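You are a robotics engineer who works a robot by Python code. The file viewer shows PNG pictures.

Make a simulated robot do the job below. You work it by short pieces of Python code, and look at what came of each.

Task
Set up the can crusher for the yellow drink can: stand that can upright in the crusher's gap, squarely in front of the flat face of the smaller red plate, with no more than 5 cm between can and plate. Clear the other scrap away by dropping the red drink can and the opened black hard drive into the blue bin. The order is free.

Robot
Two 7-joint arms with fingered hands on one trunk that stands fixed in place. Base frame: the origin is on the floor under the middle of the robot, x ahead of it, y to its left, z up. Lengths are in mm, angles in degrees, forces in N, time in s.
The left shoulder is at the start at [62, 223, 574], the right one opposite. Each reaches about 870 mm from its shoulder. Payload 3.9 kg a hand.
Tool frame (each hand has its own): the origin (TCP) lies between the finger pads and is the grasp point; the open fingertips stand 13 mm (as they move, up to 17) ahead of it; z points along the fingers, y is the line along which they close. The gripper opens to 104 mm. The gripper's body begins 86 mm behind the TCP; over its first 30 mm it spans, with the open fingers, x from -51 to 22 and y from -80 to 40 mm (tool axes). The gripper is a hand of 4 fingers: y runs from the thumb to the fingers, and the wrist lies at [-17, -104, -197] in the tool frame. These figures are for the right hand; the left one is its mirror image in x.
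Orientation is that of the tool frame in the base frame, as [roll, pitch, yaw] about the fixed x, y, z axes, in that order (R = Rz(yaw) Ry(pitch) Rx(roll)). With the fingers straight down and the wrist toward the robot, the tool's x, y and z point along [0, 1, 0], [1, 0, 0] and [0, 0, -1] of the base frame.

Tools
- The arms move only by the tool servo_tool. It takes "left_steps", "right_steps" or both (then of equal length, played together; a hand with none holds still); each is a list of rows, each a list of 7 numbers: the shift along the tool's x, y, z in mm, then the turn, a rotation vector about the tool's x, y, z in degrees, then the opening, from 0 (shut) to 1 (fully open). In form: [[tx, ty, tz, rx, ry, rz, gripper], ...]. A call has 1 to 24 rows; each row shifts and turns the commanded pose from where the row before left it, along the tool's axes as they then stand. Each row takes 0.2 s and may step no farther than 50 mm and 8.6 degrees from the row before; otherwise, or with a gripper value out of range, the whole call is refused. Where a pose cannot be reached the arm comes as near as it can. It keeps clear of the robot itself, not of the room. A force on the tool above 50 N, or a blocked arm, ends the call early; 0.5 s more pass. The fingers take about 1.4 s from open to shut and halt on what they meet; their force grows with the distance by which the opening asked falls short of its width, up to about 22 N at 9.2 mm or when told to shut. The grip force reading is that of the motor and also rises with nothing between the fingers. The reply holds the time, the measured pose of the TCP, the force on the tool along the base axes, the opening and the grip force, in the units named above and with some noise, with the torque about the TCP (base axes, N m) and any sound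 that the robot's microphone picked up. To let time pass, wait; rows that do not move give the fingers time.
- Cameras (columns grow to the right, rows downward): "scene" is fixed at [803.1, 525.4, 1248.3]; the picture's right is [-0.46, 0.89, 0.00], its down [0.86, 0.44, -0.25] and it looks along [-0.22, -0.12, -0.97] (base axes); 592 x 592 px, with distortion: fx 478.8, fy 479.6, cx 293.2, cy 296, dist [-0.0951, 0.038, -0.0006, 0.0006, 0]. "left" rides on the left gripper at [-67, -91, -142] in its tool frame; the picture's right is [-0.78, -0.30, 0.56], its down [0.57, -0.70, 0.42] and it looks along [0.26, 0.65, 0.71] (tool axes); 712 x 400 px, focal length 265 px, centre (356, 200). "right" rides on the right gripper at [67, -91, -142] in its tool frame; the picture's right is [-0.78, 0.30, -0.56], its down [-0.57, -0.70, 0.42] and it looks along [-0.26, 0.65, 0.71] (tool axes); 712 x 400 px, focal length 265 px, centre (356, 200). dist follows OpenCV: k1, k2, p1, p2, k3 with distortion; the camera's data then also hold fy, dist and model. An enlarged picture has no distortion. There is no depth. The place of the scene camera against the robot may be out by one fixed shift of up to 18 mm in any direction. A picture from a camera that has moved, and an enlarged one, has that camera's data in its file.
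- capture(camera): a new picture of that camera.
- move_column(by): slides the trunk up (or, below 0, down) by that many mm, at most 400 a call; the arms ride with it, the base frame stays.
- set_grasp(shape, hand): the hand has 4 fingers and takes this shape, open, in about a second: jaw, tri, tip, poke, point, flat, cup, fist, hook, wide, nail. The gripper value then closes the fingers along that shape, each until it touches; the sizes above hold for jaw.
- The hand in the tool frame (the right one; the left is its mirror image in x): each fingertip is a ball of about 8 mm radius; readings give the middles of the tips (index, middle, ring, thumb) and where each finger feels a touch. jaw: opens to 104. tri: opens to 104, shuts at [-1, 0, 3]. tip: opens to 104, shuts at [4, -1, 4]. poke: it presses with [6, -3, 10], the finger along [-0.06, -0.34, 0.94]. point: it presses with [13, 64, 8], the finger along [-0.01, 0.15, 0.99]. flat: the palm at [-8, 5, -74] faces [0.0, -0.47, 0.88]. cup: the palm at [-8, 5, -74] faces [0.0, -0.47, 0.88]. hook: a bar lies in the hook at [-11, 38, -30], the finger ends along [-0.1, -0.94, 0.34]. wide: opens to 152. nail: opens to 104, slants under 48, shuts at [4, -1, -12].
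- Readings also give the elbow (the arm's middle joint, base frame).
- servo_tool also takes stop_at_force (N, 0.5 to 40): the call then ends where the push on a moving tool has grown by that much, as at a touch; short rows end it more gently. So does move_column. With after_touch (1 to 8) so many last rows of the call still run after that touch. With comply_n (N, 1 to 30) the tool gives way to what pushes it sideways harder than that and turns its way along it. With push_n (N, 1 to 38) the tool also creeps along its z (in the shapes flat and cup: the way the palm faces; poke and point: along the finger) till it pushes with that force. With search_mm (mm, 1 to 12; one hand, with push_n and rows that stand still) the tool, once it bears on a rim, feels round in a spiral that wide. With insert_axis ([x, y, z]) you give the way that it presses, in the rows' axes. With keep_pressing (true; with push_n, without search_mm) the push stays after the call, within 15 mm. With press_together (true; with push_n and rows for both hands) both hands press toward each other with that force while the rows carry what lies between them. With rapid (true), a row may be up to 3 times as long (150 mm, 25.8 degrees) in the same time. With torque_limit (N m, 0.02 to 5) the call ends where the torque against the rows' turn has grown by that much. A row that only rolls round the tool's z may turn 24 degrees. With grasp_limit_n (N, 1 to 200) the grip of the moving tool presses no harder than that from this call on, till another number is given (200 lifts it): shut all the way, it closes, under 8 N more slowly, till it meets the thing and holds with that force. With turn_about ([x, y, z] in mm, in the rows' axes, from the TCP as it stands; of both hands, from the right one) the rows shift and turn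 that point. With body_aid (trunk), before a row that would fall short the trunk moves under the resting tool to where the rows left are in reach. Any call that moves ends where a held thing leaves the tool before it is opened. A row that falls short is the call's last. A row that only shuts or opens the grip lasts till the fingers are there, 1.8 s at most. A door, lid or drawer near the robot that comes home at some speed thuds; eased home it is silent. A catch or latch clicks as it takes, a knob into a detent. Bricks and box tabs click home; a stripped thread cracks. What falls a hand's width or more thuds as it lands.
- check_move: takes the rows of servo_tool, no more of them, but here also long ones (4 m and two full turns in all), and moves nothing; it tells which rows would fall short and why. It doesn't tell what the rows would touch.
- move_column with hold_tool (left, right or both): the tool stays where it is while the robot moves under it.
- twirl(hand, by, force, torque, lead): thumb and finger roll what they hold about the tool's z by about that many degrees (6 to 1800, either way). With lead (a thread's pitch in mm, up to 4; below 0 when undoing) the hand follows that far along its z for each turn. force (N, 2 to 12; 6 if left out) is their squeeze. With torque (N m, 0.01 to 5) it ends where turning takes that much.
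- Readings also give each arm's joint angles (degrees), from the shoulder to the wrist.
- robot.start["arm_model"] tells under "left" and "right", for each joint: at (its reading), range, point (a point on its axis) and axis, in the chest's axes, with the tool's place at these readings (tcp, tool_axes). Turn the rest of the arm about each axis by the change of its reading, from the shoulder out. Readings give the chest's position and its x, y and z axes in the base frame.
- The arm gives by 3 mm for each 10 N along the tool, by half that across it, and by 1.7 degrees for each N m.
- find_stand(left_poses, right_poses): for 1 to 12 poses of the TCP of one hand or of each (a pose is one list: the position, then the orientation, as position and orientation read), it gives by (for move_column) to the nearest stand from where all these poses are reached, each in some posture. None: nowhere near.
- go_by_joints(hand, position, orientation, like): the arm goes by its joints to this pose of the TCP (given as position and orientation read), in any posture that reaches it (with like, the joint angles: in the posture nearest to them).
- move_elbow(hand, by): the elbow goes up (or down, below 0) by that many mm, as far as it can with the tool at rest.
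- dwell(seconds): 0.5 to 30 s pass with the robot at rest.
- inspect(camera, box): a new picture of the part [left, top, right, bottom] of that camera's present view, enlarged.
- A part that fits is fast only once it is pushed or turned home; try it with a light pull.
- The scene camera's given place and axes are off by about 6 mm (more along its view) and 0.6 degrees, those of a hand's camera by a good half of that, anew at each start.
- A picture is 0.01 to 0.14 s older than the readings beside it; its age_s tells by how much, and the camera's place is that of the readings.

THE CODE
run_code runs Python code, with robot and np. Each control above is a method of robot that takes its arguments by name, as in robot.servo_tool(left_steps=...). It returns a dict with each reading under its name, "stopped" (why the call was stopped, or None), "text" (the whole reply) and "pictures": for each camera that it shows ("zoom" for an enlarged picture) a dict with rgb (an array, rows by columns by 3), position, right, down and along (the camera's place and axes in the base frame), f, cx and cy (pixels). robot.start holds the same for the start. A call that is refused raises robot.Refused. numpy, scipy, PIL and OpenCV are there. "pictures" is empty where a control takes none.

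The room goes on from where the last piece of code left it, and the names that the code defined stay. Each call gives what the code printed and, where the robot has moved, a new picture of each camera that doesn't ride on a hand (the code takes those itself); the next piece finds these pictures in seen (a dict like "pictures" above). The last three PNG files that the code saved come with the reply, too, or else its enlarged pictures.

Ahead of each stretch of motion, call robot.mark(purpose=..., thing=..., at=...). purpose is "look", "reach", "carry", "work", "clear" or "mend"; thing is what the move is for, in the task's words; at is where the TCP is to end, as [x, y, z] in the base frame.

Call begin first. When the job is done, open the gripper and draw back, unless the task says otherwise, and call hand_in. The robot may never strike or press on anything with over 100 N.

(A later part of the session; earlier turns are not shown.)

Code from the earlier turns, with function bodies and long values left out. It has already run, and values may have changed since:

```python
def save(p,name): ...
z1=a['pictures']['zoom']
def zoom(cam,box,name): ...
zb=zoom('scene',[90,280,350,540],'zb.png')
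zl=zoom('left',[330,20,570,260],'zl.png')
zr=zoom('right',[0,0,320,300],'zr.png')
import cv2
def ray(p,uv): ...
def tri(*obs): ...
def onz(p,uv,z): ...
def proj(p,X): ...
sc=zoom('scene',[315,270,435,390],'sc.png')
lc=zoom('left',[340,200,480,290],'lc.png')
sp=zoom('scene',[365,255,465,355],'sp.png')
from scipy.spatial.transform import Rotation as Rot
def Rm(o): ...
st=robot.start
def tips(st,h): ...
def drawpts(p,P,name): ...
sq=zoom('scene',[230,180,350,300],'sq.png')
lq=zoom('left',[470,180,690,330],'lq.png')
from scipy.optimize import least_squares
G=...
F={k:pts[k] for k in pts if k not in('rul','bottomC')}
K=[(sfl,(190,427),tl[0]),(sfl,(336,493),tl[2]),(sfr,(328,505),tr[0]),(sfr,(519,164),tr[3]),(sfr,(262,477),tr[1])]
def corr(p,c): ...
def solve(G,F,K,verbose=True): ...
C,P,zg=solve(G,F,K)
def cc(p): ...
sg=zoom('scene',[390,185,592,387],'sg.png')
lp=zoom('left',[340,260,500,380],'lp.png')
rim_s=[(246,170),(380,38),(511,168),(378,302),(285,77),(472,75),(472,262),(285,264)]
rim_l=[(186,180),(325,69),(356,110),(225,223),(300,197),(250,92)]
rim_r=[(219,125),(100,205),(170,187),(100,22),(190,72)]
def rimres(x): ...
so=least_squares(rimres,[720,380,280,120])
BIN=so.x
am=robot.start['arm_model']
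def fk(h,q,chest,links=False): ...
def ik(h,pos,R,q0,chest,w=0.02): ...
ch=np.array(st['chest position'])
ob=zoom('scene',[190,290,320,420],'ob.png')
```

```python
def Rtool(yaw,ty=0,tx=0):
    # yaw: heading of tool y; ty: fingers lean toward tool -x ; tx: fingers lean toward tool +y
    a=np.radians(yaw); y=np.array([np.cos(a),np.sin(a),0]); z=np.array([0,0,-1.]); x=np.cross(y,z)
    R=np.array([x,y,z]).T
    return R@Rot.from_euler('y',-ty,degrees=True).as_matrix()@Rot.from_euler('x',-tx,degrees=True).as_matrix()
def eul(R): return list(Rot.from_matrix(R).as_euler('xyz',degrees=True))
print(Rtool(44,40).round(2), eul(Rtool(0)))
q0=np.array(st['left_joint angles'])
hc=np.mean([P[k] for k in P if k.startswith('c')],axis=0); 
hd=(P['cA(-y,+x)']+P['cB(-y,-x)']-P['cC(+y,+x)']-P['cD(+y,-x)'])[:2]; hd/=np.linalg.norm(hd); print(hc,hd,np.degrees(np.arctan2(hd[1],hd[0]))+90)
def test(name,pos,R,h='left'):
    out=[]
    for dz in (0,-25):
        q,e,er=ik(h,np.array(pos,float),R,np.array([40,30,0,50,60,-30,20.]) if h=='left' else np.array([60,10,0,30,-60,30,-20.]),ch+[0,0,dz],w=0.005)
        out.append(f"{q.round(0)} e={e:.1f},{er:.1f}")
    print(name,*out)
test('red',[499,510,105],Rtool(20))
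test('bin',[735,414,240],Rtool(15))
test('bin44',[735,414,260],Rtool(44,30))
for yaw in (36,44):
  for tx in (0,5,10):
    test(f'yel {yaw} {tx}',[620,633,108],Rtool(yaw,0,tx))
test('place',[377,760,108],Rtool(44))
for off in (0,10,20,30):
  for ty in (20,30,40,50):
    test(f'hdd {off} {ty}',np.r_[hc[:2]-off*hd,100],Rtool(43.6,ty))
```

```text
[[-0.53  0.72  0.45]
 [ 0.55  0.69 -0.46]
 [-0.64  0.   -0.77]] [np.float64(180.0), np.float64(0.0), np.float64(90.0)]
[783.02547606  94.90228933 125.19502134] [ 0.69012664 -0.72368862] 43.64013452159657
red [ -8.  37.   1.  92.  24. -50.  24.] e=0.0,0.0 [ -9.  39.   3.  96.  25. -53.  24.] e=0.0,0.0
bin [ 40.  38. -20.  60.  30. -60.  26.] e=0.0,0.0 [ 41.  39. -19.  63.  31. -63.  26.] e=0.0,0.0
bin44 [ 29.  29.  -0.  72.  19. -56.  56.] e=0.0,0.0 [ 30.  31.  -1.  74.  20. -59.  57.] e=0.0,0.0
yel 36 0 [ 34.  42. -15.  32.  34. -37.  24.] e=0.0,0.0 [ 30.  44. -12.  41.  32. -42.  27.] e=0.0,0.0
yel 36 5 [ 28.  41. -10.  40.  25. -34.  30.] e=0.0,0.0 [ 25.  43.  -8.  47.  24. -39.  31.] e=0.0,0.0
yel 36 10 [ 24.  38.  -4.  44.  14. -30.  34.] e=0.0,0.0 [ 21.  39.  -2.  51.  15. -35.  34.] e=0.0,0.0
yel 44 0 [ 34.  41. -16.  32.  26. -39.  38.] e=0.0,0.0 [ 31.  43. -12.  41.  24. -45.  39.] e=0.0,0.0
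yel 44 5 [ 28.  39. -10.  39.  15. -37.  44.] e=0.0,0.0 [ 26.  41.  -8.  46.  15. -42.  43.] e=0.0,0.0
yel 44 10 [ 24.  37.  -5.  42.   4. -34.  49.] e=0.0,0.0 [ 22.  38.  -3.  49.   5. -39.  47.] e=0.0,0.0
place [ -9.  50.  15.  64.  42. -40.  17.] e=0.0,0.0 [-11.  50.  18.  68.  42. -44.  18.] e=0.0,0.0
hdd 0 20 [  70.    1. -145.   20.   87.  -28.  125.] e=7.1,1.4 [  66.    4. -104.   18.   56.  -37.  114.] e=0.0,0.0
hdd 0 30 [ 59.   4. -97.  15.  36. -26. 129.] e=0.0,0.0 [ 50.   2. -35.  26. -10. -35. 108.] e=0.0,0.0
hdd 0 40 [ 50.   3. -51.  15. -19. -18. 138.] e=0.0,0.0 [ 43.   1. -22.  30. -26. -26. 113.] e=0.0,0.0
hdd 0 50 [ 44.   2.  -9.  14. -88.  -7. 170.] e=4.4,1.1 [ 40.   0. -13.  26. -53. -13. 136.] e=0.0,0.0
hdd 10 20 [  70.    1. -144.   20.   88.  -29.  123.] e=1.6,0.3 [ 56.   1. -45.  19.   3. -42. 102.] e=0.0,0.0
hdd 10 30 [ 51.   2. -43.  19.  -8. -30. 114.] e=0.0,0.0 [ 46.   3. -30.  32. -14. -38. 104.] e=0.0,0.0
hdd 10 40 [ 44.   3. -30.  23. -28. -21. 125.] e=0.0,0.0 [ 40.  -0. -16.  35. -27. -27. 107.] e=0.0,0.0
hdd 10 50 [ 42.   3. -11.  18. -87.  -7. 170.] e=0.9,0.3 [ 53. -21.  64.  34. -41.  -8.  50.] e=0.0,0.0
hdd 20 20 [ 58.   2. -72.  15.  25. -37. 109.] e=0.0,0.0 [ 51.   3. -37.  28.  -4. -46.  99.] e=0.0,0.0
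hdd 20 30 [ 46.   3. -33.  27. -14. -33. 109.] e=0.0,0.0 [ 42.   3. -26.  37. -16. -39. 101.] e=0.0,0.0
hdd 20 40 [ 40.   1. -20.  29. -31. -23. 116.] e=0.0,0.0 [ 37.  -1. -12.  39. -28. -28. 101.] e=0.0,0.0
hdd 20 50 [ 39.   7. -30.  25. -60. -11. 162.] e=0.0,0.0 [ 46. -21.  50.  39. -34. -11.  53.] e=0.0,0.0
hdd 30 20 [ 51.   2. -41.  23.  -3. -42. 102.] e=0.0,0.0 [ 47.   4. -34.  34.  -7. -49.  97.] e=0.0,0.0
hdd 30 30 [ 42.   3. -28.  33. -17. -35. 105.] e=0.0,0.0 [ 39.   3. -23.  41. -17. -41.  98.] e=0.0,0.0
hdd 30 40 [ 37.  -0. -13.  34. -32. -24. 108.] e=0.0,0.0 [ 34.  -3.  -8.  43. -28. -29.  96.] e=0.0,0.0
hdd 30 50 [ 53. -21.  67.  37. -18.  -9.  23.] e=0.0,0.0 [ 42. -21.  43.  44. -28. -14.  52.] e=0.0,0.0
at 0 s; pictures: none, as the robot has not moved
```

```python
from scipy.interpolate import PchipInterpolator, CubicSpline
from scipy.spatial.transform import Slerp
last=st
cmd=dict(p=np.array(st['left_position'],float),R=Rm(st['left_orientation']),g=1.0)
def rows_from(poses,start=None):
    p,R=(cmd['p'],cmd['R']) if start is None else start
    out=[]
    for q,Q,g in poses:
        out.append([float(v) for v in np.r_[R.T@(q-p),np.degrees(Rot.from_matrix(R.T@Q).as_rotvec()),np.clip(g,0,1)]]); p,R=q,Q
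    return out
def plan(wps,vmax=42,rmax=7,acc=14,vend=None):
    W=[(cmd['p'],cmd['R'],cmd['g'])]+[(np.array(p,float),R,g) for p,R,g in wps]
    Ps=np.array([w[0] for w in W]); Rs=Rot.from_matrix([w[1] for w in W]); Gs=np.array([w[2] for w in W])
    seg=[max(np.linalg.norm(Ps[i+1]-Ps[i]),np.degrees((Rs[i].inv()*Rs[i+1]).magnitude())*vmax/rmax,1) for i in range(len(W)-1)]
    u=np.r_[0,np.cumsum(seg)]
    fp=PchipInterpolator(u,Ps); rv=(Rs[0].inv()*Rs).as_rotvec(); fr=PchipInterpolator(u,rv)
    U=np.linspace(0,u[-1],600); PP=fp(U); RR=Rs[0]*Rot.from_rotvec(fr(U))
    ds=np.maximum(np.linalg.norm(np.diff(PP,axis=0),axis=1),np.degrees((RR[:-1].inv()*RR[1:]).magnitude())*vmax/rmax)+1e-6
    S=np.r_[0,np.cumsum(ds)]; L=S[-1]
    for n in range(1,200):
        v=np.array([min(vmax,acc*(i+0.8),(vend or acc)*(n-i-0.3)) for i in range(n)])
        if v.sum()>=L: break
    sN=np.cumsum(v)*L/v.sum(); uu=np.clip(np.interp(sN,S,U),0,u[-1])
    return [(fp(x),(Rs[0]*Rot.from_rotvec(fr(x))).as_matrix(),float(np.interp(x,u,Gs))) for x in uu]
def brief(a):
    for k in ('stopped','time','left_position','left_orientation','left_force','left_torque','left_opening','left_grip_force','left_fingertips','left_joint angles','left_elbow','chest position'):
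        if k in a: print(k,a[k])
    for line in a['text'].split('\n'):
        if not line.startswith(('left_pos','left_ori','left_force','left_tor','left_open','left_grip','left_fingertips','left_joint','left_elbow','left_shape','right_','chest','time','trunk')): print('  >',line)
def go(poses,quiet=False,**kw):
    global last
    for i in range(0,len(poses),24):
        chunk=poses[i:i+24]
        a=robot.servo_tool(left_steps=rows_from(chunk),**kw); last=a
        if a['stopped']:
            cmd.update(p=np.array(a['left_position'],float),R=Rm(a['left_orientation']),g=chunk[-1][2]); brief(a); return a
        cmd.update(p=chunk[-1][0],R=chunk[-1][1],g=chunk[-1][2])
    if not quiet: brief(a); print('cmd',cmd['p'].round(1),np.round(eul(cmd['R']),1))
    return a
Rh=Rtool(43.6,28)
seq=[([499,510,200],Rtool(15)),([499,510,105],Rtool(15)),([540,490,400],Rtool(15)),([735,414,400],Rtool(15)),([735,414,240],Rtool(15)),([735,414,360],Rtool(15)),([735,200,330],Rh),(np.r_[hc[:2]-12*hd,200],Rh),(np.r_[hc[:2]-12*hd,98],Rh),([760,150,380],Rh),([726,424,400],Rh),([726,424,270],Rh),([726,424,380],Rh),([620,633,330],Rtool(44)),([620,633,105],Rtool(44)),([620,633,300],Rtool(44)),([377,760,300],Rtool(44)),([377,760,105],Rtool(44))]
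a=robot.check_move(left_steps=rows_from([(np.array(p,float),R,1) for p,R in seq])); print(a['text'])
print(robot.find_stand(left_poses=[list(map(float,p))+eul(R) for p,R in [seq[i] for i in (1,4,8,11,14,17)]])['text'])
```

```text
every row is in reach
left fingertips at the last pose, as now bent (base frame): [[427.0, 792.0, 103.0], [412.0, 810.0, 102.0], [395.0, 827.0, 106.0], [333.0, 718.0, 105.0]]
by: None
at 0 s; pictures: scene
```

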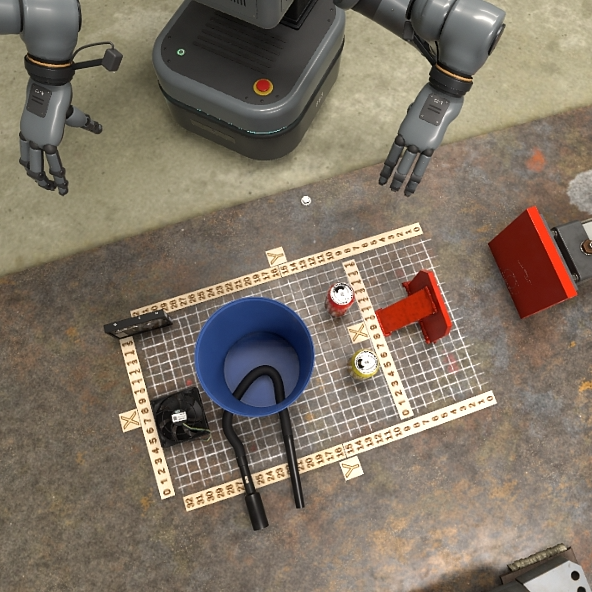

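```python
Rr=Rtool(15)
RED=np.array([499,510.])
tgt=np.r_[RED-3*Rr[:2,0],105]
robot.mark(purpose='reach',thing='red drink can',at=[float(v) for v in tgt])
ps=plan([([470,508,330],Rtool(11),1),(np.r_[tgt[:2],195],Rr,1)]); print(len(ps))
a=go(ps)
def cap(name):
    p=robot.capture(camera='left')['pictures']['left']; p['cam']='l'; save(p,name); return p
l2=cap('l2.png')
u,v=proj(cc(l2),P['redtop']); print(u,v)
l2z=zoom('left',[int(u-90),int(v-60),int(u+90),int(v+60)],'l2z.png'); l2z['cam']='l'
drawpts(cc(l2z),[P['redtop']]+[P['redtop']+27*np.array([np.cos(t),np.sin(t),0]) for t in np.linspace(0,6.28,9)[:-1]],'l2zd.png')
```

```text
12
stopped None
time 2.8
left_position [498.8, 506.5, 196.5]
left_orientation [179.8, -0.1, 105.0]
left_force [-0.7, 0.1, -0.1]
left_torque [0.0, -0.04, 0.03]
left_opening 103.4
left_grip_force 0.0
left_fingertips [[-11.8, 58.5, 3.3], [10.9, 59.4, 4.0], [35.0, 59.5, 0.3], [0.5, -60.5, 0.6]]
left_joint angles [-11.9, 50.9, 3.4, 105.0, 35.6, -56.4, 25.5]
left_elbow [44.6, 448.0, 390.3]
chest position [-0.2, 0.6, 571.4]
  > left joints allow a turn about the tool's z of: [190.0, -180.0]
cmd [499.8 507.1 195. ] [-180.    0.  105.]
394.0706505385971 274.32061383816654
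l2z.png 3.33 times; it has an f, cx and cy of its own {'f': 882.7, 'cx': 229.3, 'cy': -46.7} (400, 712, 3)
at 3 s; pictures: scene, l2.png, l2z.png, l2zd.png
```

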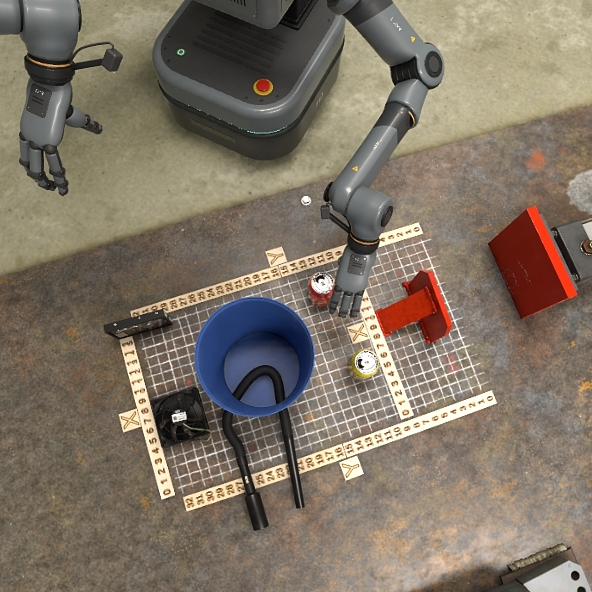

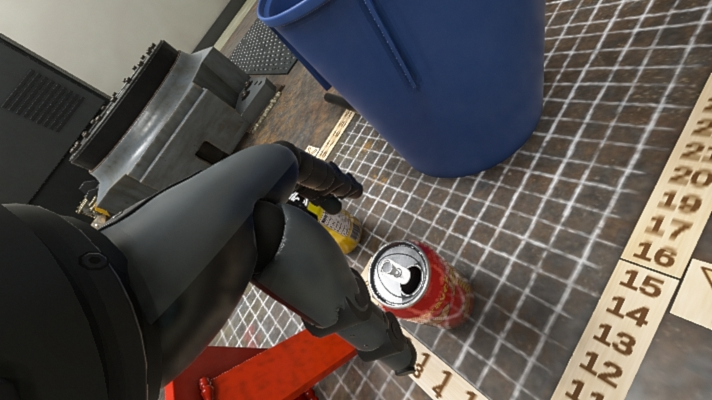

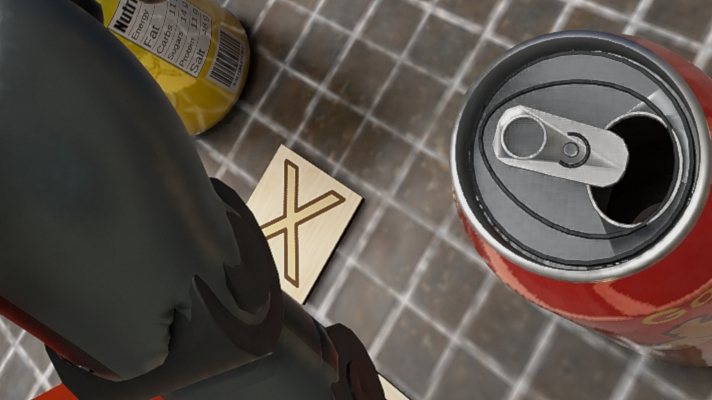

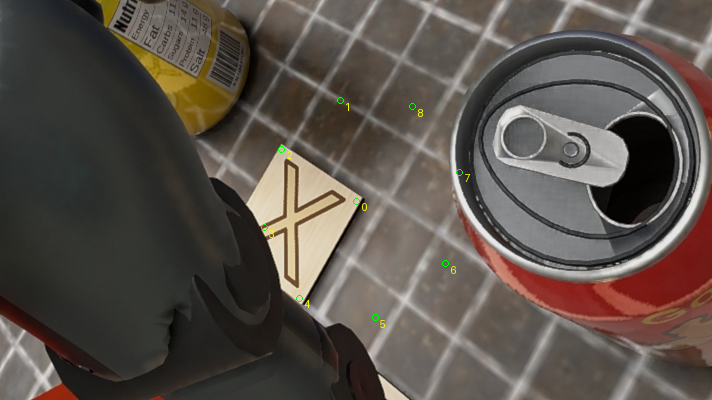

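```python
l3=cap('l3.png')
s3=zoom('scene',[280,240,400,360],'s3.png'); s3['cam']='s'
l3z=zoom('left',[390,190,570,310],'l3z.png'); l3z['cam']='l'
print(l2['age_s'],l2z['age_s'],l3['age_s'])
```

```text
s3.png 4.91 times; it has an f, cx and cy of its own {'f': 2349.5, 'cx': 64.7, 'cy': 276.0} (592, 592, 3)
l3z.png 3.33 times; it has an f, cx and cy of its own {'f': 882.7, 'cx': -57.3, 'cy': 33.3} (400, 712, 3)
0.025 0.024 0.033
at 3 s; pictures: l3.png, s3.png, l3z.png
```

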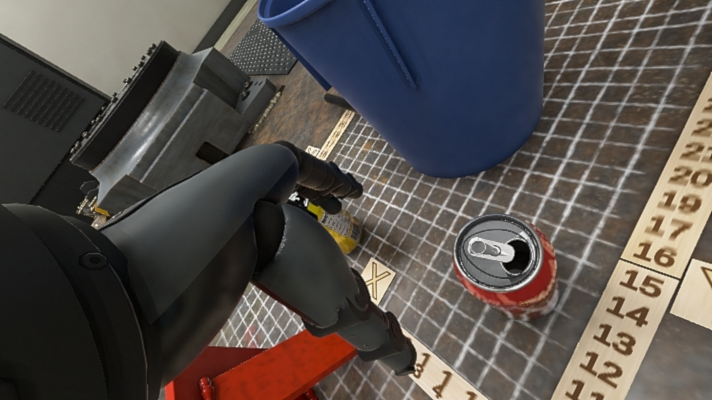

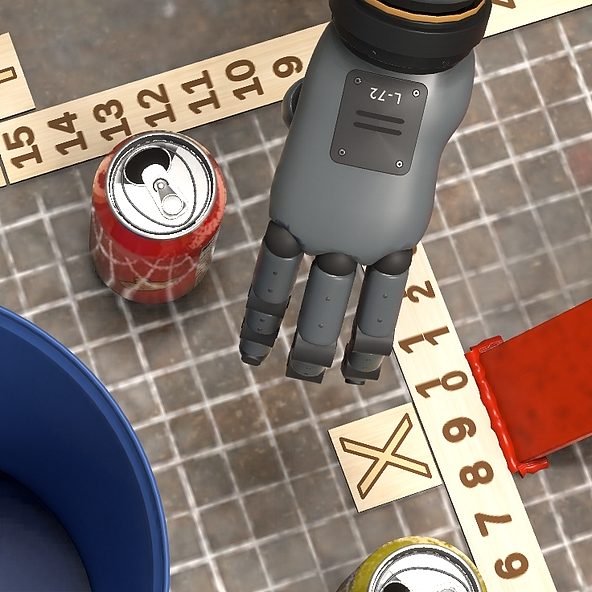

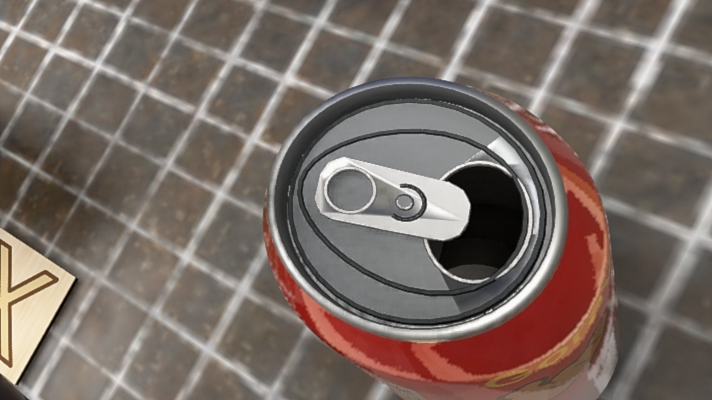

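```python
G['X1']=[(sc,(155,281)),(lc,(416,227)),(l2z,(363,197))]; G['X2']=[(sc,(185,362)),(lc,(347,210)),(l2z,(282,144))]
G['rgap']=[(sq,(256,479)),(lq,(182,98)),(l2,(620,259.5))]
F['red2']=[(s3,(161,186)),(l3z,(404,202))]
C,P,zg=solve(G,F,K,verbose=False); print(zg,{k:v.round(2) for k,v in C.items()})
for k in ('red2','redtop','yeltop','h2'): print(k,P[k].round(1),[(proj(cc(p),P[k])-uv).round(1) for p,uv in F[k]])
rim=[(271,190),(420,76),(570,200),(420,341),(310,115),(530,115),(530,300),(310,290)]
def circfit(p,L,z):
    X=np.array([onz(cc(p),uv,z)[:2] for uv in L]); so=least_squares(lambda x:np.linalg.norm(X-x[:2],axis=1)-x[2],np.r_[X.mean(0),27]); return so.x.round(1)
print(circfit(l3z,rim,142), onz(cc(s3),(161,186),142))
l4=cap('l4.png'); print(np.abs(l4['rgb'].astype(float)-l3['rgb']).mean(), np.abs(cv2.blur(l4['rgb'].astype(float)-l3['rgb'],(5,5))).max())
```

```text
23.521288469078325 {'s': array([ 3.31,  7.93, -1.92, -0.4 ,  0.41,  0.02]), 'l': array([-1.08,  0.9 , -1.32,  0.32, -0.39, -0.09]), 'r': array([ 1.03,  1.44,  1.89,  0.04, -0.24, -0.37])}
red2 [494.4 432.4 141.1] [array([-0.4, -0.1]), array([-0.1,  0. ])]
redtop [498.1 511.3 140.9] [array([0.4, 0.1]), array([ 0.2, -0.2])]
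yeltop [619.6 634.3 139.8] [array([-0.5, -0.1]), array([-0.4,  0.4])]
h2 [770.8 104.4 124. ] [array([0.8, 0.2]), array([ 0.4, -0.1]), array([ 0.2, -0.1])]
[494.5 431.4  27.7] [494.6 432.7 142. ]
7.9198080524344565 21.400000000000002
at 3 s; pictures: l4.png
```

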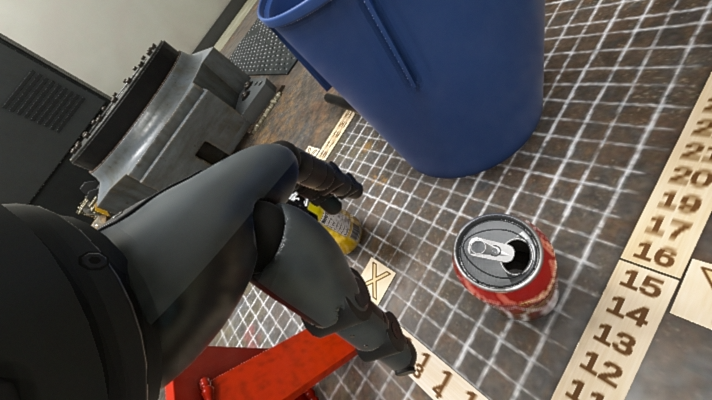

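```python
RED=np.array([494.5,432.])
tgt=np.r_[RED-2*Rr[:2,0],104]
robot.mark(purpose='reach',thing='red drink can',at=[float(v) for v in tgt])
ps=plan([(np.r_[tgt[:2]+[0.5,7],183],Rr,1),(np.r_[tgt[:2],160],Rr,1),(tgt,Rr,1)],vmax=26,acc=10); print(len(ps)); print(np.array([p[0] for p in ps]).round(0))
a=go(ps)
l5=cap('l5.png')
drawpts(cc(l5),[np.r_[RED,141]]+[np.r_[RED,141]+27*np.array([np.cos(t),np.sin(t),0]) for t in np.linspace(0,6.28,9)[:-1]],'l5.png')
```

```text
8
[[499. 499. 195.]
 [498. 481. 194.]
 [497. 456. 191.]
 [495. 434. 179.]
 [495. 430. 154.]
 [495. 430. 128.]
 [495. 430. 111.]
 [495. 430. 104.]]
stopped None
time 5.4
left_position [494.5, 429.5, 105.5]
left_orientation [179.8, -0.1, 105.0]
left_force [0.2, -0.7, 0.4]
left_torque [0.03, 0.02, 0.0]
left_opening 103.4
left_grip_force 0.1
left_fingertips [[-11.8, 58.5, 3.3], [10.9, 59.4, 4.0], [35.0, 59.5, 0.3], [0.5, -60.5, 0.6]]
left_joint angles [-11.1, 39.5, -8.4, 101.1, 17.2, -50.1, 33.5]
left_elbow [43.5, 402.1, 347.8]
chest position [-0.2, 0.5, 571.4]
  > left joints allow a turn about the tool's z of: [200.0, -180.0]
cmd [495.  430.1 104. ] [-180.    0.  105.]
at 5 s; pictures: scene, l5.png
```

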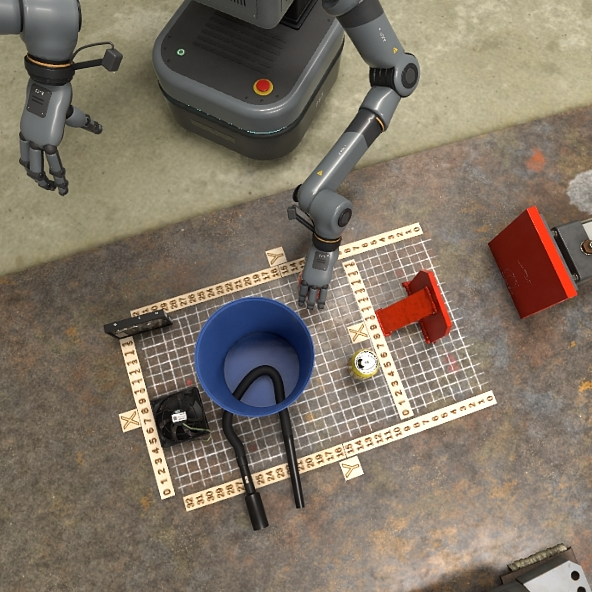

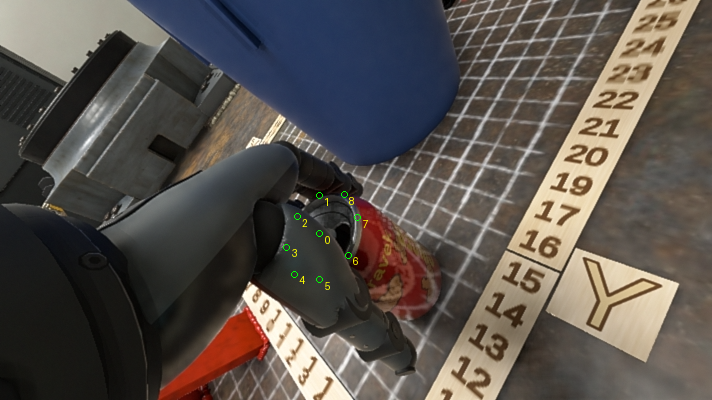

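```python
a=go([(cmd['p'],cmd['R'],0.5)],grasp_limit_n=8)
l6=cap('l6.png')
```

```text
stopped None
time 7.1
left_position [494.5, 429.7, 105.7]
left_orientation [179.8, -0.1, 105.0]
left_force [1.2, 1.3, 1.1]
left_torque [0.02, 0.01, -0.03]
left_opening 59.5
left_grip_force 7.9
left_fingertips [[-10.1, 37.0, 3.7], [11.2, 36.6, 3.8], [31.9, 30.8, -0.3], [0.2, -38.7, 3.0]]
left_joint angles [-11.2, 39.5, -8.3, 101.1, 17.2, -50.2, 33.5]
left_elbow [43.5, 402.1, 347.8]
chest position [-0.2, 0.6, 571.4]
  > left_mean force: [-0.34, 0.22, 0.01]
  > left_touch: [[-9.4, 29.8, 4.0], [9.1, 30.8, 3.5], -, [0.8, -33.3, 3.1]]
  > left joints allow a turn about the tool's z of: [200.0, -180.0]
cmd [495.  430.1 104. ] [-180.    0.  105.]
at 7 s; pictures: scene, l6.png
```

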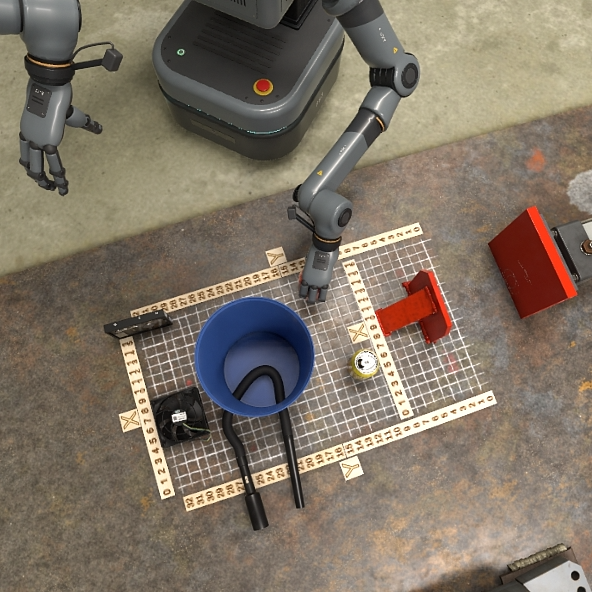

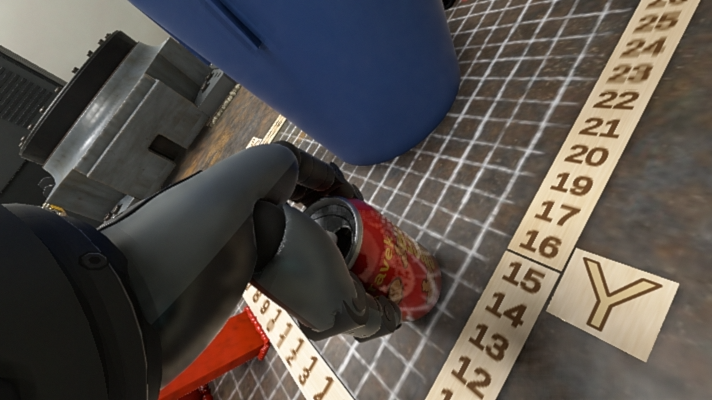

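```python
so=least_squares(rimres,[720,380,280,120]); BIN=so.x; print(BIN)
tg=np.r_[BIN[:2]-5*Rr[:2,0],228]
robot.mark(purpose='carry',thing='red drink can',at=[float(v) for v in tg])
ps=plan([([497,430,200],Rr,.5),([515,428,330],Rr,.5),([570,423,408],Rr,.5),([650,417,420],Rr,.5),(np.r_[tg[:2]-[12,0],385],Rr,.5),(np.r_[tg[:2],310],Rr,.5),(tg,Rr,.5)],vmax=44,acc=14); print(len(ps)); print(np.array([p[0] for p in ps]).round(0))
a=go(ps)
l7=cap('l7.png')
```

```text
[735.04209822 414.69063749 289.2269505  121.33310752]
18
[[495. 430. 115.]
 [495. 430. 139.]
 [496. 430. 177.]
 [498. 430. 219.]
 [502. 429. 261.]
 [509. 429. 303.]
 [520. 428. 344.]
 [540. 426. 381.]
 [571. 423. 408.]
 [613. 420. 417.]
 [655. 417. 420.]
 [695. 412. 408.]
 [726. 410. 381.]
 [735. 410. 339.]
 [736. 410. 297.]
 [736. 410. 260.]
 [736. 410. 237.]
 [736. 410. 228.]]
stopped None
time 11.3
left_position [733.7, 409.0, 228.2]
left_orientation [-179.9, 0.2, 105.0]
left_force [0.0, -0.5, 0.0]
left_torque [0.02, 0.01, 0.01]
left_opening 57.7
left_grip_force 8.5
left_fingertips [[-10.1, 37.0, 3.7], [11.2, 36.6, 3.8], [31.9, 30.8, -0.3], [-0.4, -39.4, 2.6]]
left_joint angles [41.1, 41.1, -27.8, 60.3, 34.5, -56.4, 30.5]
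left_elbow [285.1, 374.8, 430.8]
chest position [0.5, -0.8, 571.9]
  > left_touch: [[-9.0, 30.9, 4.1], [9.6, 31.0, 5.0], -, [1.4, -32.2, 3.2]]
  > left joints allow a turn about the tool's z of: [40.0, -60.0]
cmd [736.3 409.9 228. ] [-180.    0.  105.]
at 11 s; pictures: scene, l7.png
```

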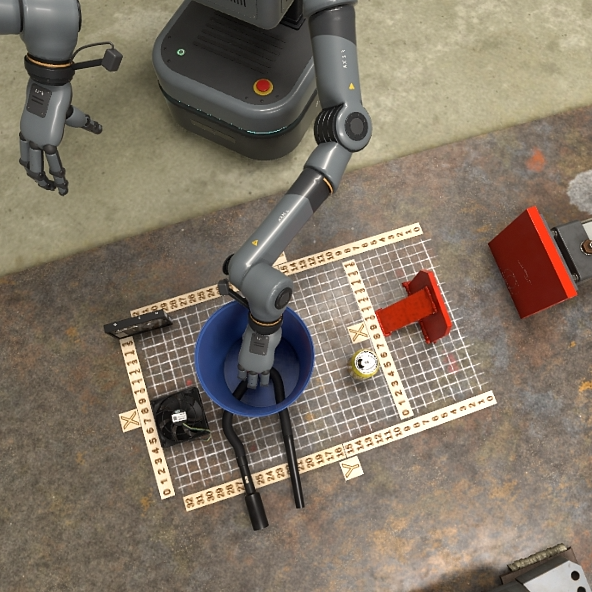

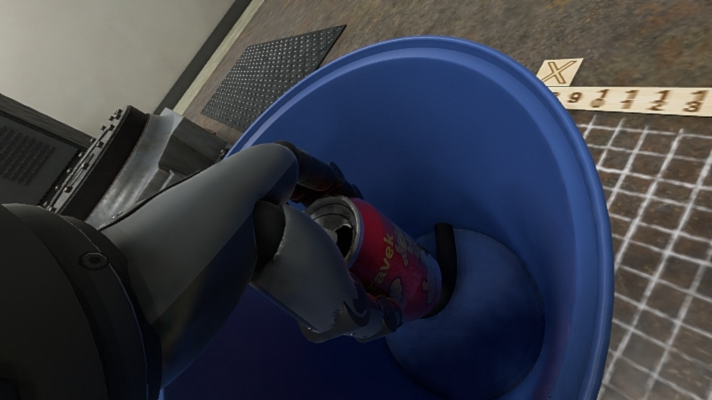

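```python
hc=np.mean([P[k] for k in P if k.startswith('c')],axis=0); print(hc)
GH=np.r_[hc[:2]-12*hd,hc[2]-27]
pre=GH-85*Rh[:,2]
def handpts(p,R,op=104):
    h=op/2+8
    L=[((-12,h,3),11),((11,h,4),11),((35,h,0),11),((0,-h,1),11),((-12,h+3,-35),13),((38,h+3,-35),13),((0,-h,-45),16),((38,28,-80),15),((-10,28,-80),15),((38,25,-105),15),((30,-30,-110),22),((0,-60,-105),22),((-67,-91,-142),28),((17,-71,-153),42),((17,-104,-197),50)]
    return [(p+R@np.array(c),r_) for c,r_ in L]
def dbin(X):
    rr=np.linalg.norm(X[:2]-BIN[:2]); a_=np.array([99,23.]); b_=np.array([118,288.]); q=np.array([rr,X[2]])
    t=np.clip((q-a_)@(b_-a_)/((b_-a_)@(b_-a_)),0,1); return np.linalg.norm(q-a_-t*(b_-a_))-4
RHP=handpts(np.array(st['right_position']),Rm(st['right_orientation'])@np.diag([-1,1,1]))
def audit(ps,extra=None):
    q=np.array(last['left_joint angles'])
    for p,R,g in ps:
        q,e,er=ik('left',p,R,q,ch,w=0.02); L=fk('left',q,ch,True)[2]
        S=handpts(p,R,g*104)+[(L[3]+(L[5]-L[3])*t,48) for t in np.linspace(0,1,8)]
        ex=[(p+R@c,r_) for c,r_ in extra] if extra else []
        print(p.round(0),round(g,2),'bin %.0f'%min(dbin(X)-r_ for X,r_ in S),('held %.0f'%min(dbin(X)-r_ for X,r_ in ex)) if ex else '','rh %.0f'%min(np.linalg.norm(X-Y)-r_-r2 for X,r_ in S for Y,r2 in RHP),q.round(0),'e %.1f'%e)
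g_old=cmd['g']; cmd['g']=0.8
ps=plan([([736,409,300],Rtool(17,2),.8),([736,380,345],Rtool(22,6),.75),([738,280,350],Rtool(33,17),.65),([738,185,285],Rtool(42,26),.6),(pre,Rh,.6)],vmax=44,acc=14); cmd['g']=g_old
audit(ps)
print(robot.check_move(left_steps=rows_from(ps+[(GH,Rh,.6)]))['text'])
```

```text
[783.28213161  95.50669689 123.70811071]
[736. 410. 239.] 0.8 bin 38  rh 286 [ 41.  42. -27.  61.  35. -57.  31.] e 0.0
[736. 410. 263.] 0.8 bin 40  rh 274 [ 42.  43. -26.  64.  36. -60.  31.] e 0.0
[736. 409. 300.] 0.8 bin 47  rh 259 [ 43.  45. -24.  67.  37. -65.  32.] e 0.0
[736. 392. 337.] 0.77 bin 61  rh 232 [ 44.  45. -22.  72.  36. -70.  38.] e 0.0
[736. 355. 348.] 0.72 bin 51  rh 199 [ 43.  43. -22.  76.  33. -73.  47.] e 0.0
[738. 313. 350.] 0.68 bin 46  rh 162 [ 42.  39. -22.  80.  28. -75.  57.] e 0.0
[738. 271. 349.] 0.65 bin 39  rh 127 [ 41.  36. -23.  83.  23. -76.  66.] e 0.0
[738. 233. 332.] 0.63 bin 19  rh 101 [ 39.  31. -24.  84.  17. -75.  75.] e 0.0
[738. 202. 304.] 0.61 bin 27  rh 93 [ 37.  27. -27.  83.  11. -72.  82.] e 0.0
[738. 175. 272.] 0.6 bin 39  rh 103 [ 36.  24. -30.  80.   6. -69.  88.] e 0.0
[741. 154. 236.] 0.6 bin 53  rh 128 [ 36.  20. -32.  75.   2. -64.  92.] e 0.0
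[744. 141. 203.] 0.6 bin 62  rh 157 [ 36.  18. -34.  68.  -1. -59.  96.] e 0.0
[747. 135. 181.] 0.6 bin 69  rh 175 [ 36.  16. -36.  64.  -2. -56.  98.] e 0.0
[747. 133. 172.] 0.6 bin 72  rh 182 [ 37.  16. -36.  62.  -3. -54.  99.] e 0.0
every row is in reach
left fingertips at the last pose, as now bent (base frame): [[808.0, 121.0, 99.0], [796.0, 135.0, 89.0], [777.0, 146.0, 83.0], [748.0, 75.0, 96.0]]
at 11 s; pictures: scene
```

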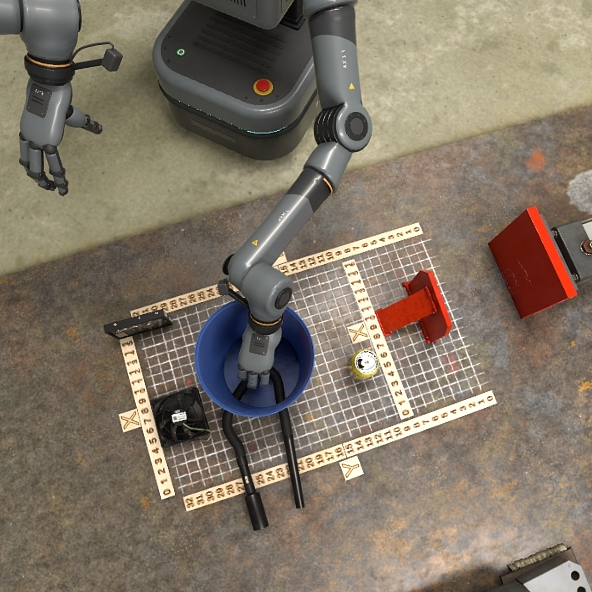

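```python
robot.mark(purpose='clear',thing='red drink can',at=[float(v) for v in cmd['p']])
a=go([(cmd['p'],cmd['R'],0.8)])
ps=plan([([736,409,300],Rtool(17,2),.8),([736,380,348],Rtool(22,6),.75),([738,270,358],Rtool(33,17),.65),([738,175,292],Rtool(42,26),.6),(pre,Rh,.6)],vmax=44,acc=14)
robot.mark(purpose='reach',thing='opened black hard drive',at=[float(v) for v in GH])
a=go(ps)
l8=cap('l8.png')
s8=zoom('scene',[90,270,330,430],'s8.png'); s8['cam']='s'
drawpts(cc(l8),[P[k] for k in P if k.startswith('c') or k in('h1','h2','h3')],'l8d.png')
```

```text
stopped None
time 12.5
left_position [733.7, 409.2, 228.5]
left_orientation [-179.9, 0.2, 105.1]
left_force [-0.5, -0.3, 0.5]
left_torque [-0.01, 0.01, 0.01]
left_opening 84.0
left_grip_force 0.1
left_fingertips [[-11.2, 48.9, 4.0], [11.0, 49.3, 4.6], [34.1, 48.9, 0.1], [0.2, -51.1, 2.5]]
left_joint angles [41.1, 41.2, -27.7, 60.4, 34.5, -56.4, 30.5]
left_elbow [285.1, 374.8, 430.8]
chest position [0.5, -0.7, 571.9]
  > left_mean force: [0.13, -0.03, 0.26]
  > left joints allow a turn about the tool's z of: [40.0, -60.0]
  > heard: thud
cmd [736.3 409.9 228. ] [-180.    0.  105.]
stopped None
time 15.6
left_position [746.4, 132.3, 171.7]
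left_orientation [-179.9, 28.1, 133.4]
left_force [0.1, -0.1, 0.1]
left_torque [0.0, 0.02, 0.0]
left_opening 64.2
left_grip_force 0.1
left_fingertips [[-9.5, 38.6, 4.7], [10.5, 39.2, 4.1], [33.6, 39.9, 0.1], [0.1, -39.7, 3.2]]
left_joint angles [36.5, 15.5, -35.9, 61.9, -2.9, -54.2, 98.8]
left_elbow [273.4, 258.8, 359.7]
chest position [-0.2, -0.4, 572.4]
  > left joints allow a turn about the tool's z of: [100.0, -50.0]
cmd [747.5 133.1 171.8] [180.   28.  133.6]
s8.png 2.41 times; it has an f, cx and cy of its own {'f': 1155.8, 'cx': 502.5, 'cy': 162.2} (592, 592, 3)
at 16 s; pictures: scene, l8.png, s8.png, l8d.png
```

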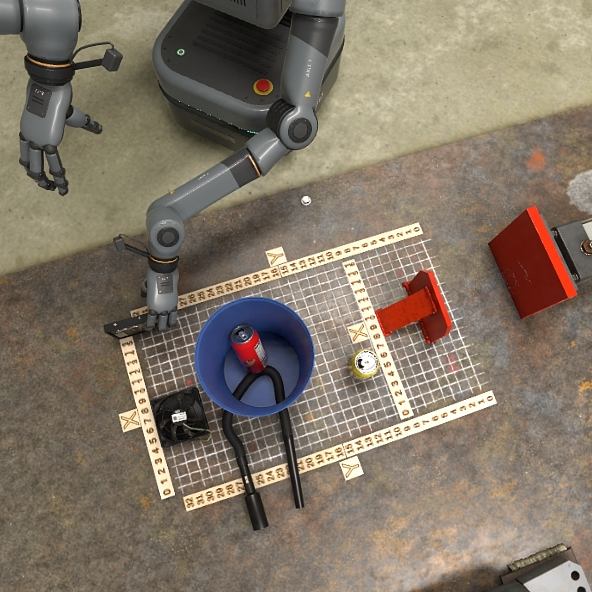

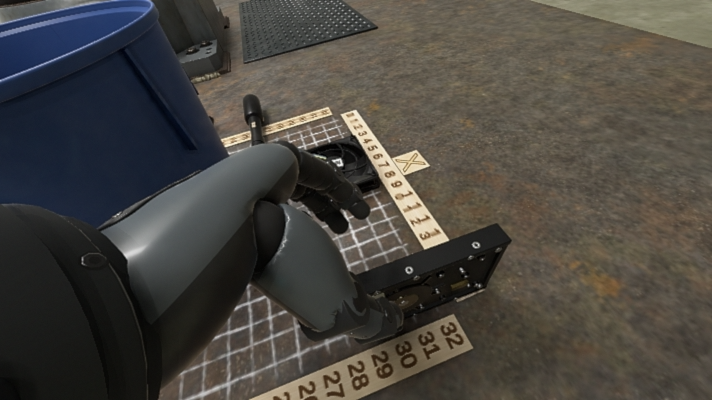

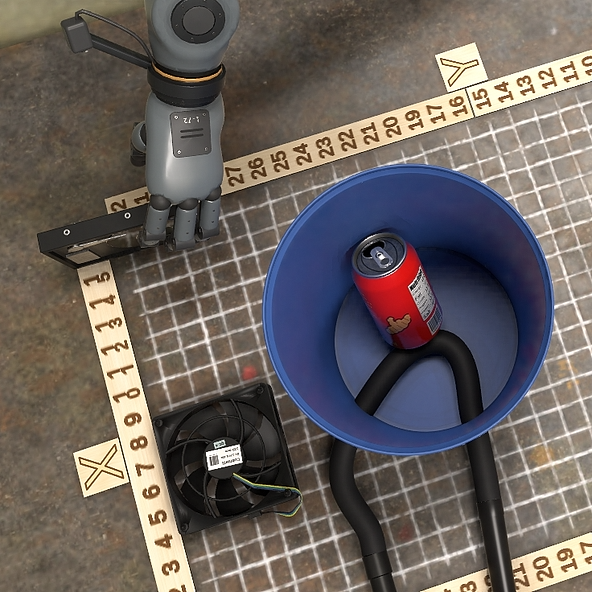

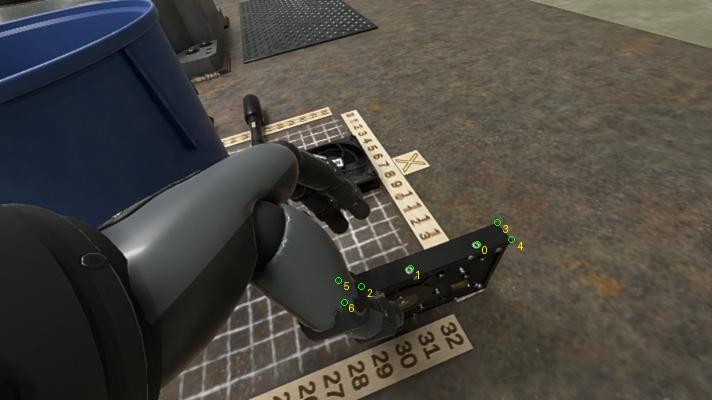

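```python
tg=GH+[1.8,1.0,0]
ps=plan([(tg,Rh,.5)],vmax=25,acc=10); print(len(ps))
a=go(ps)
l9=cap('l9.png')
drawpts(cc(l9),[P[k] for k in P if k.startswith('c') or k in('h1','h2','h3')],'l9.png')
R=Rm(a['left_orientation']); print('drive top centre in tool',R.T@(hc-np.array(a['left_position'])))
```

```text
6
stopped None
time 17.2
left_position [776.7, 105.9, 98.1]
left_orientation [-180.0, 28.2, 133.3]
left_force [0.2, 0.0, 0.0]
left_torque [0.03, 0.04, 0.01]
left_opening 52.0
left_grip_force 0.0
left_fingertips [[-9.9, 34.1, 3.7], [10.2, 33.8, 3.6], [31.3, 34.4, -0.2], [0.3, -33.7, 3.2]]
left_joint angles [54.5, -0.1, -47.5, 11.6, -2.2, -27.9, 113.2]
left_elbow [319.5, 160.1, 412.7]
chest position [-0.2, -0.4, 572.4]
  > left joints allow a turn about the tool's z of: [30.0, 0.0]
cmd [776.8 105.2  96.7] [180.   28.  133.6]
drive top centre in tool [-22.74561192  -2.33762195 -16.86099647]
at 17 s; pictures: scene, l9.png
```

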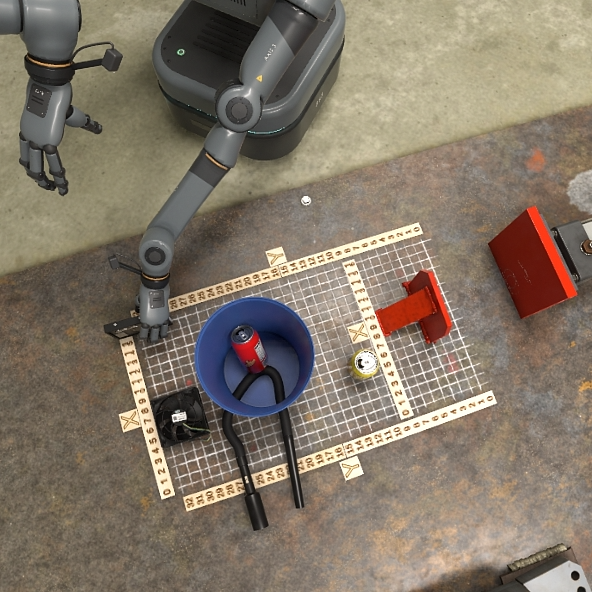

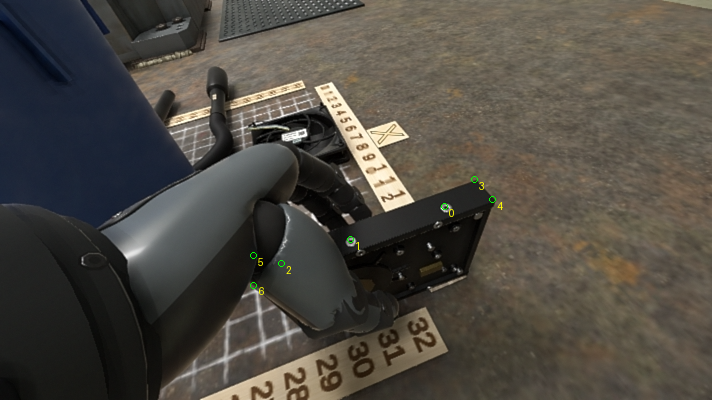

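```python
p2=cmd['p']-2*Rh[:,1]
a=go([(p2,Rh,.38),(p2,Rh,0.0)],grasp_limit_n=200)
l10=cap('l10.png')
drawpts(cc(l10),[P[k] for k in P if k.startswith('c') or k in('h1','h2','h3')],'l10.png')
```

```text
stopped None
time 19.1
left_position [775.2, 104.5, 97.7]
left_orientation [-179.9, 28.1, 133.6]
left_force [-0.2, -0.1, 1.2]
left_torque [0.01, -0.02, 0.03]
left_opening 15.8
left_grip_force 21.9
left_fingertips [[-8.8, 13.9, 3.5], [11.2, 13.8, 4.3], [32.0, 12.5, 0.8], [0.2, -17.5, 2.6]]
left_joint angles [53.2, 1.3, -49.2, 15.2, -1.3, -29.9, 113.7]
left_elbow [315.3, 166.1, 410.4]
chest position [-0.1, -0.4, 572.7]
  > left_touch: [[-8.2, 8.8, 4.0], [11.2, 8.4, 4.0], [29.8, 6.7, 0.4], [-0.3, -12.7, 2.1]]
  > left joints allow a turn about the tool's z of: [30.0, 0.0]
cmd [775.4 103.8  96.7] [-180.    28.   133.6]
at 19 s; pictures: scene, l10.png
```

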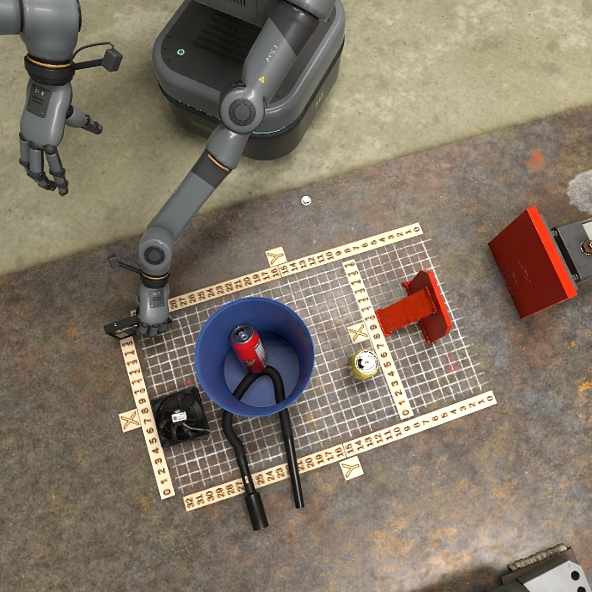

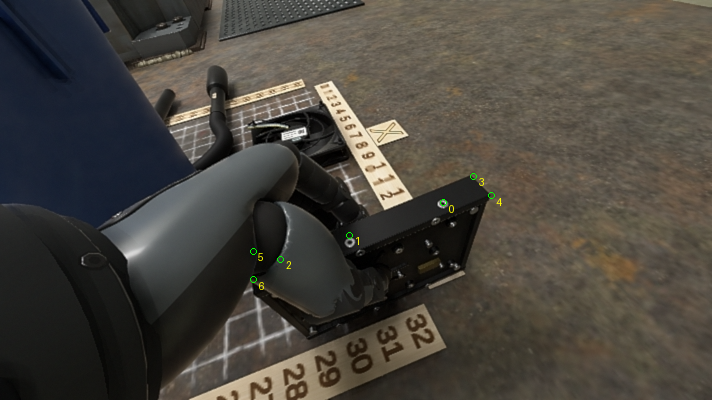

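```python
Rg=Rm(last['left_orientation']); pg=np.array(last['left_position'])
hn=np.array([-hd[1],hd[0]])
HB=[Rg.T@(np.r_[hc[:2]+a_*hd,hc[2]-b_]-pg) for a_ in np.linspace(-72,72,7) for b_ in (2,50,99)]
tgH=np.r_[BIN[:2]-12*hd,262]
robot.mark(purpose='carry',thing='opened black hard drive',at=[float(v) for v in tgH])
ps=plan([([772,106,135],Rh,0),([765,115,200],Rh,0)],vmax=28,acc=8,vend=12); print(len(ps))
a=go(ps)
l11=cap('l11.png')
def heldpts(a,keys):
    R=Rm(a['left_orientation']);p=np.array(a['left_position']); return [p+R@(Rg.T@(P[k]-pg)) for k in keys]
drawpts(cc(l11),heldpts(a,[k for k in P if k.startswith('c') or k in('h1','h2','h3')]),'l11.png')
```

```text
7
stopped None
time 20.9
left_position [763.3, 115.7, 201.3]
left_orientation [-179.9, 27.9, 133.6]
left_force [-0.3, -0.2, -3.7]
left_torque [0.01, -0.02, 0.0]
left_opening 13.1
left_grip_force 21.7
left_fingertips [[-8.8, 13.9, 3.5], [10.8, 14.1, 2.8], [31.2, 11.9, -0.1], [0.3, -17.3, 1.9]]
left_joint angles [41.5, 14.6, -36.9, 59.8, -0.3, -56.7, 98.5]
left_elbow [293.3, 250.4, 376.9]
chest position [0.1, -0.4, 572.7]
  > left_touch: [[-7.7, 9.0, 4.0], [11.9, 9.0, 4.3], [29.6, 7.5, -0.1], [0.3, -10.5, 2.2]]
  > left joints allow a turn about the tool's z of: [100.0, -50.0]
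cmd [765. 115. 200.] [180.   28.  133.6]
at 21 s; pictures: scene, l11.png
```

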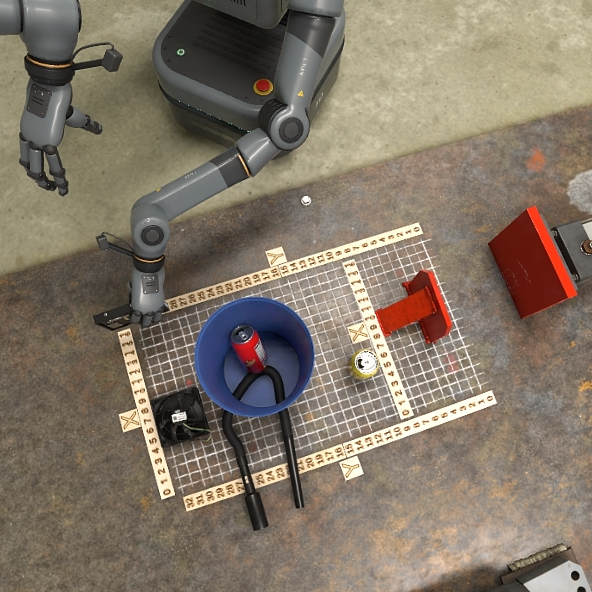

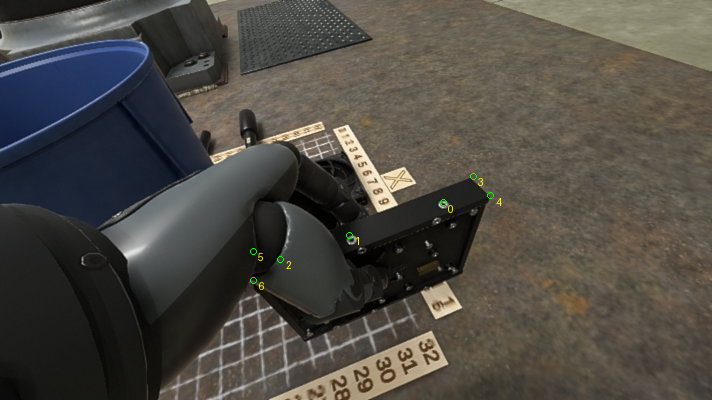

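```python
print([onz(cc(s8),(381,257),z) for z in (110,130,150)],[onz(cc(s8),(415,322),z) for z in (50,70)])
tgH=np.r_[BIN[:2]-12*hd+22*hn+[1.5,0.5],255]
ps=plan([([760,140,290],Rh,0),([755,200,385],Rh,0),([748,290,408],Rh,0),(np.r_[tgH[:2]-[0,28],402],Rh,0),(np.r_[tgH[:2],345],Rh,0),(tgH,Rh,0)],vmax=40,acc=12)
audit(ps,[(c,10) for c in HB])
print(robot.check_move(left_steps=rows_from(ps))['text'])
```

```text
[array([691.2, 344.8, 110. ]), array([693.3, 348.1, 130. ]), array([695.4, 351.4, 150. ])] [array([728.6, 398.6,  50. ]), array([729.9, 400.8,  70. ])]
[764. 116. 209.] 0.0 bin 84 held 127 rh 138 [ 42.  15. -36.  61.   0. -58.  98.] e 0.0
[763. 121. 229.] 0.0 bin 81 held 122 rh 123 [ 42.  16. -35.  65.   1. -61.  96.] e 0.0
[762. 129. 260.] 0.0 bin 81 held 111 rh 100 [ 42.  18. -33.  70.   3. -65.  94.] e 0.0
[760. 142. 296.] 0.0 bin 84 held 99 rh 70 [ 42.  20. -31.  75.   6. -70.  91.] e 0.0
[758. 158. 331.] 0.0 bin 93 held 84 rh 48 [ 43.  23. -29.  79.   8. -74.  88.] e 0.0
[757. 177. 364.] 0.0 bin 94 held 63 rh 45 [ 44.  25. -26.  82.  11. -77.  86.] e 0.0
[754. 206. 388.] 0.0 bin 90 held 42 rh 67 [ 44.  28. -23.  84.  14. -79.  83.] e 0.0
[751. 242. 401.] 0.0 bin 85 held 28 rh 102 [ 43.  31. -20.  86.  17. -79.  79.] e 0.0
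[749. 280. 408.] 0.0 bin 89 held 33 rh 138 [ 42.  34. -17.  86.  20. -78.  76.] e 0.0
[747. 318. 408.] 0.0 bin 99 held 34 rh 176 [ 41.  37. -14.  85.  23. -77.  72.] e 0.0
[745. 356. 407.] 0.0 bin 114 held 32 rh 214 [ 40.  39. -11.  83.  26. -75.  69.] e 0.0
[744. 394. 404.] 0.0 bin 131 held 31 rh 252 [ 39.  42.  -9.  80.  29. -72.  64.] e 0.0
[744. 426. 388.] 0.0 bin 99 held 30 rh 285 [ 38.  43.  -8.  77.  31. -69.  61.] e 0.0
[744. 439. 352.] 0.0 bin 66 held 27 rh 300 [ 36.  42.  -8.  74.  31. -64.  60.] e 0.0
[744. 439. 314.] 0.0 bin 44 held 24 rh 307 [ 34.  41.  -9.  71.  30. -59.  59.] e 0.0
[744. 439. 283.] 0.0 bin 31 held 22 rh 316 [ 33.  39. -10.  68.  29. -55.  59.] e 0.0
[744. 439. 263.] 0.0 bin 16 held 21 rh 323 [ 33.  38. -10.  66.  28. -53.  59.] e 0.0
[744. 439. 255.] 0.0 bin 10 held 20 rh 326 [ 32.  38. -10.  65.  28. -52.  59.] e 0.0
every row is in reach
left fingertips at the last pose, as now bent (base frame): [[760.0, 442.0, 257.0], [748.0, 454.0, 248.0], [733.0, 467.0, 242.0], [732.0, 426.0, 255.0]]
at 21 s; pictures: scene
```

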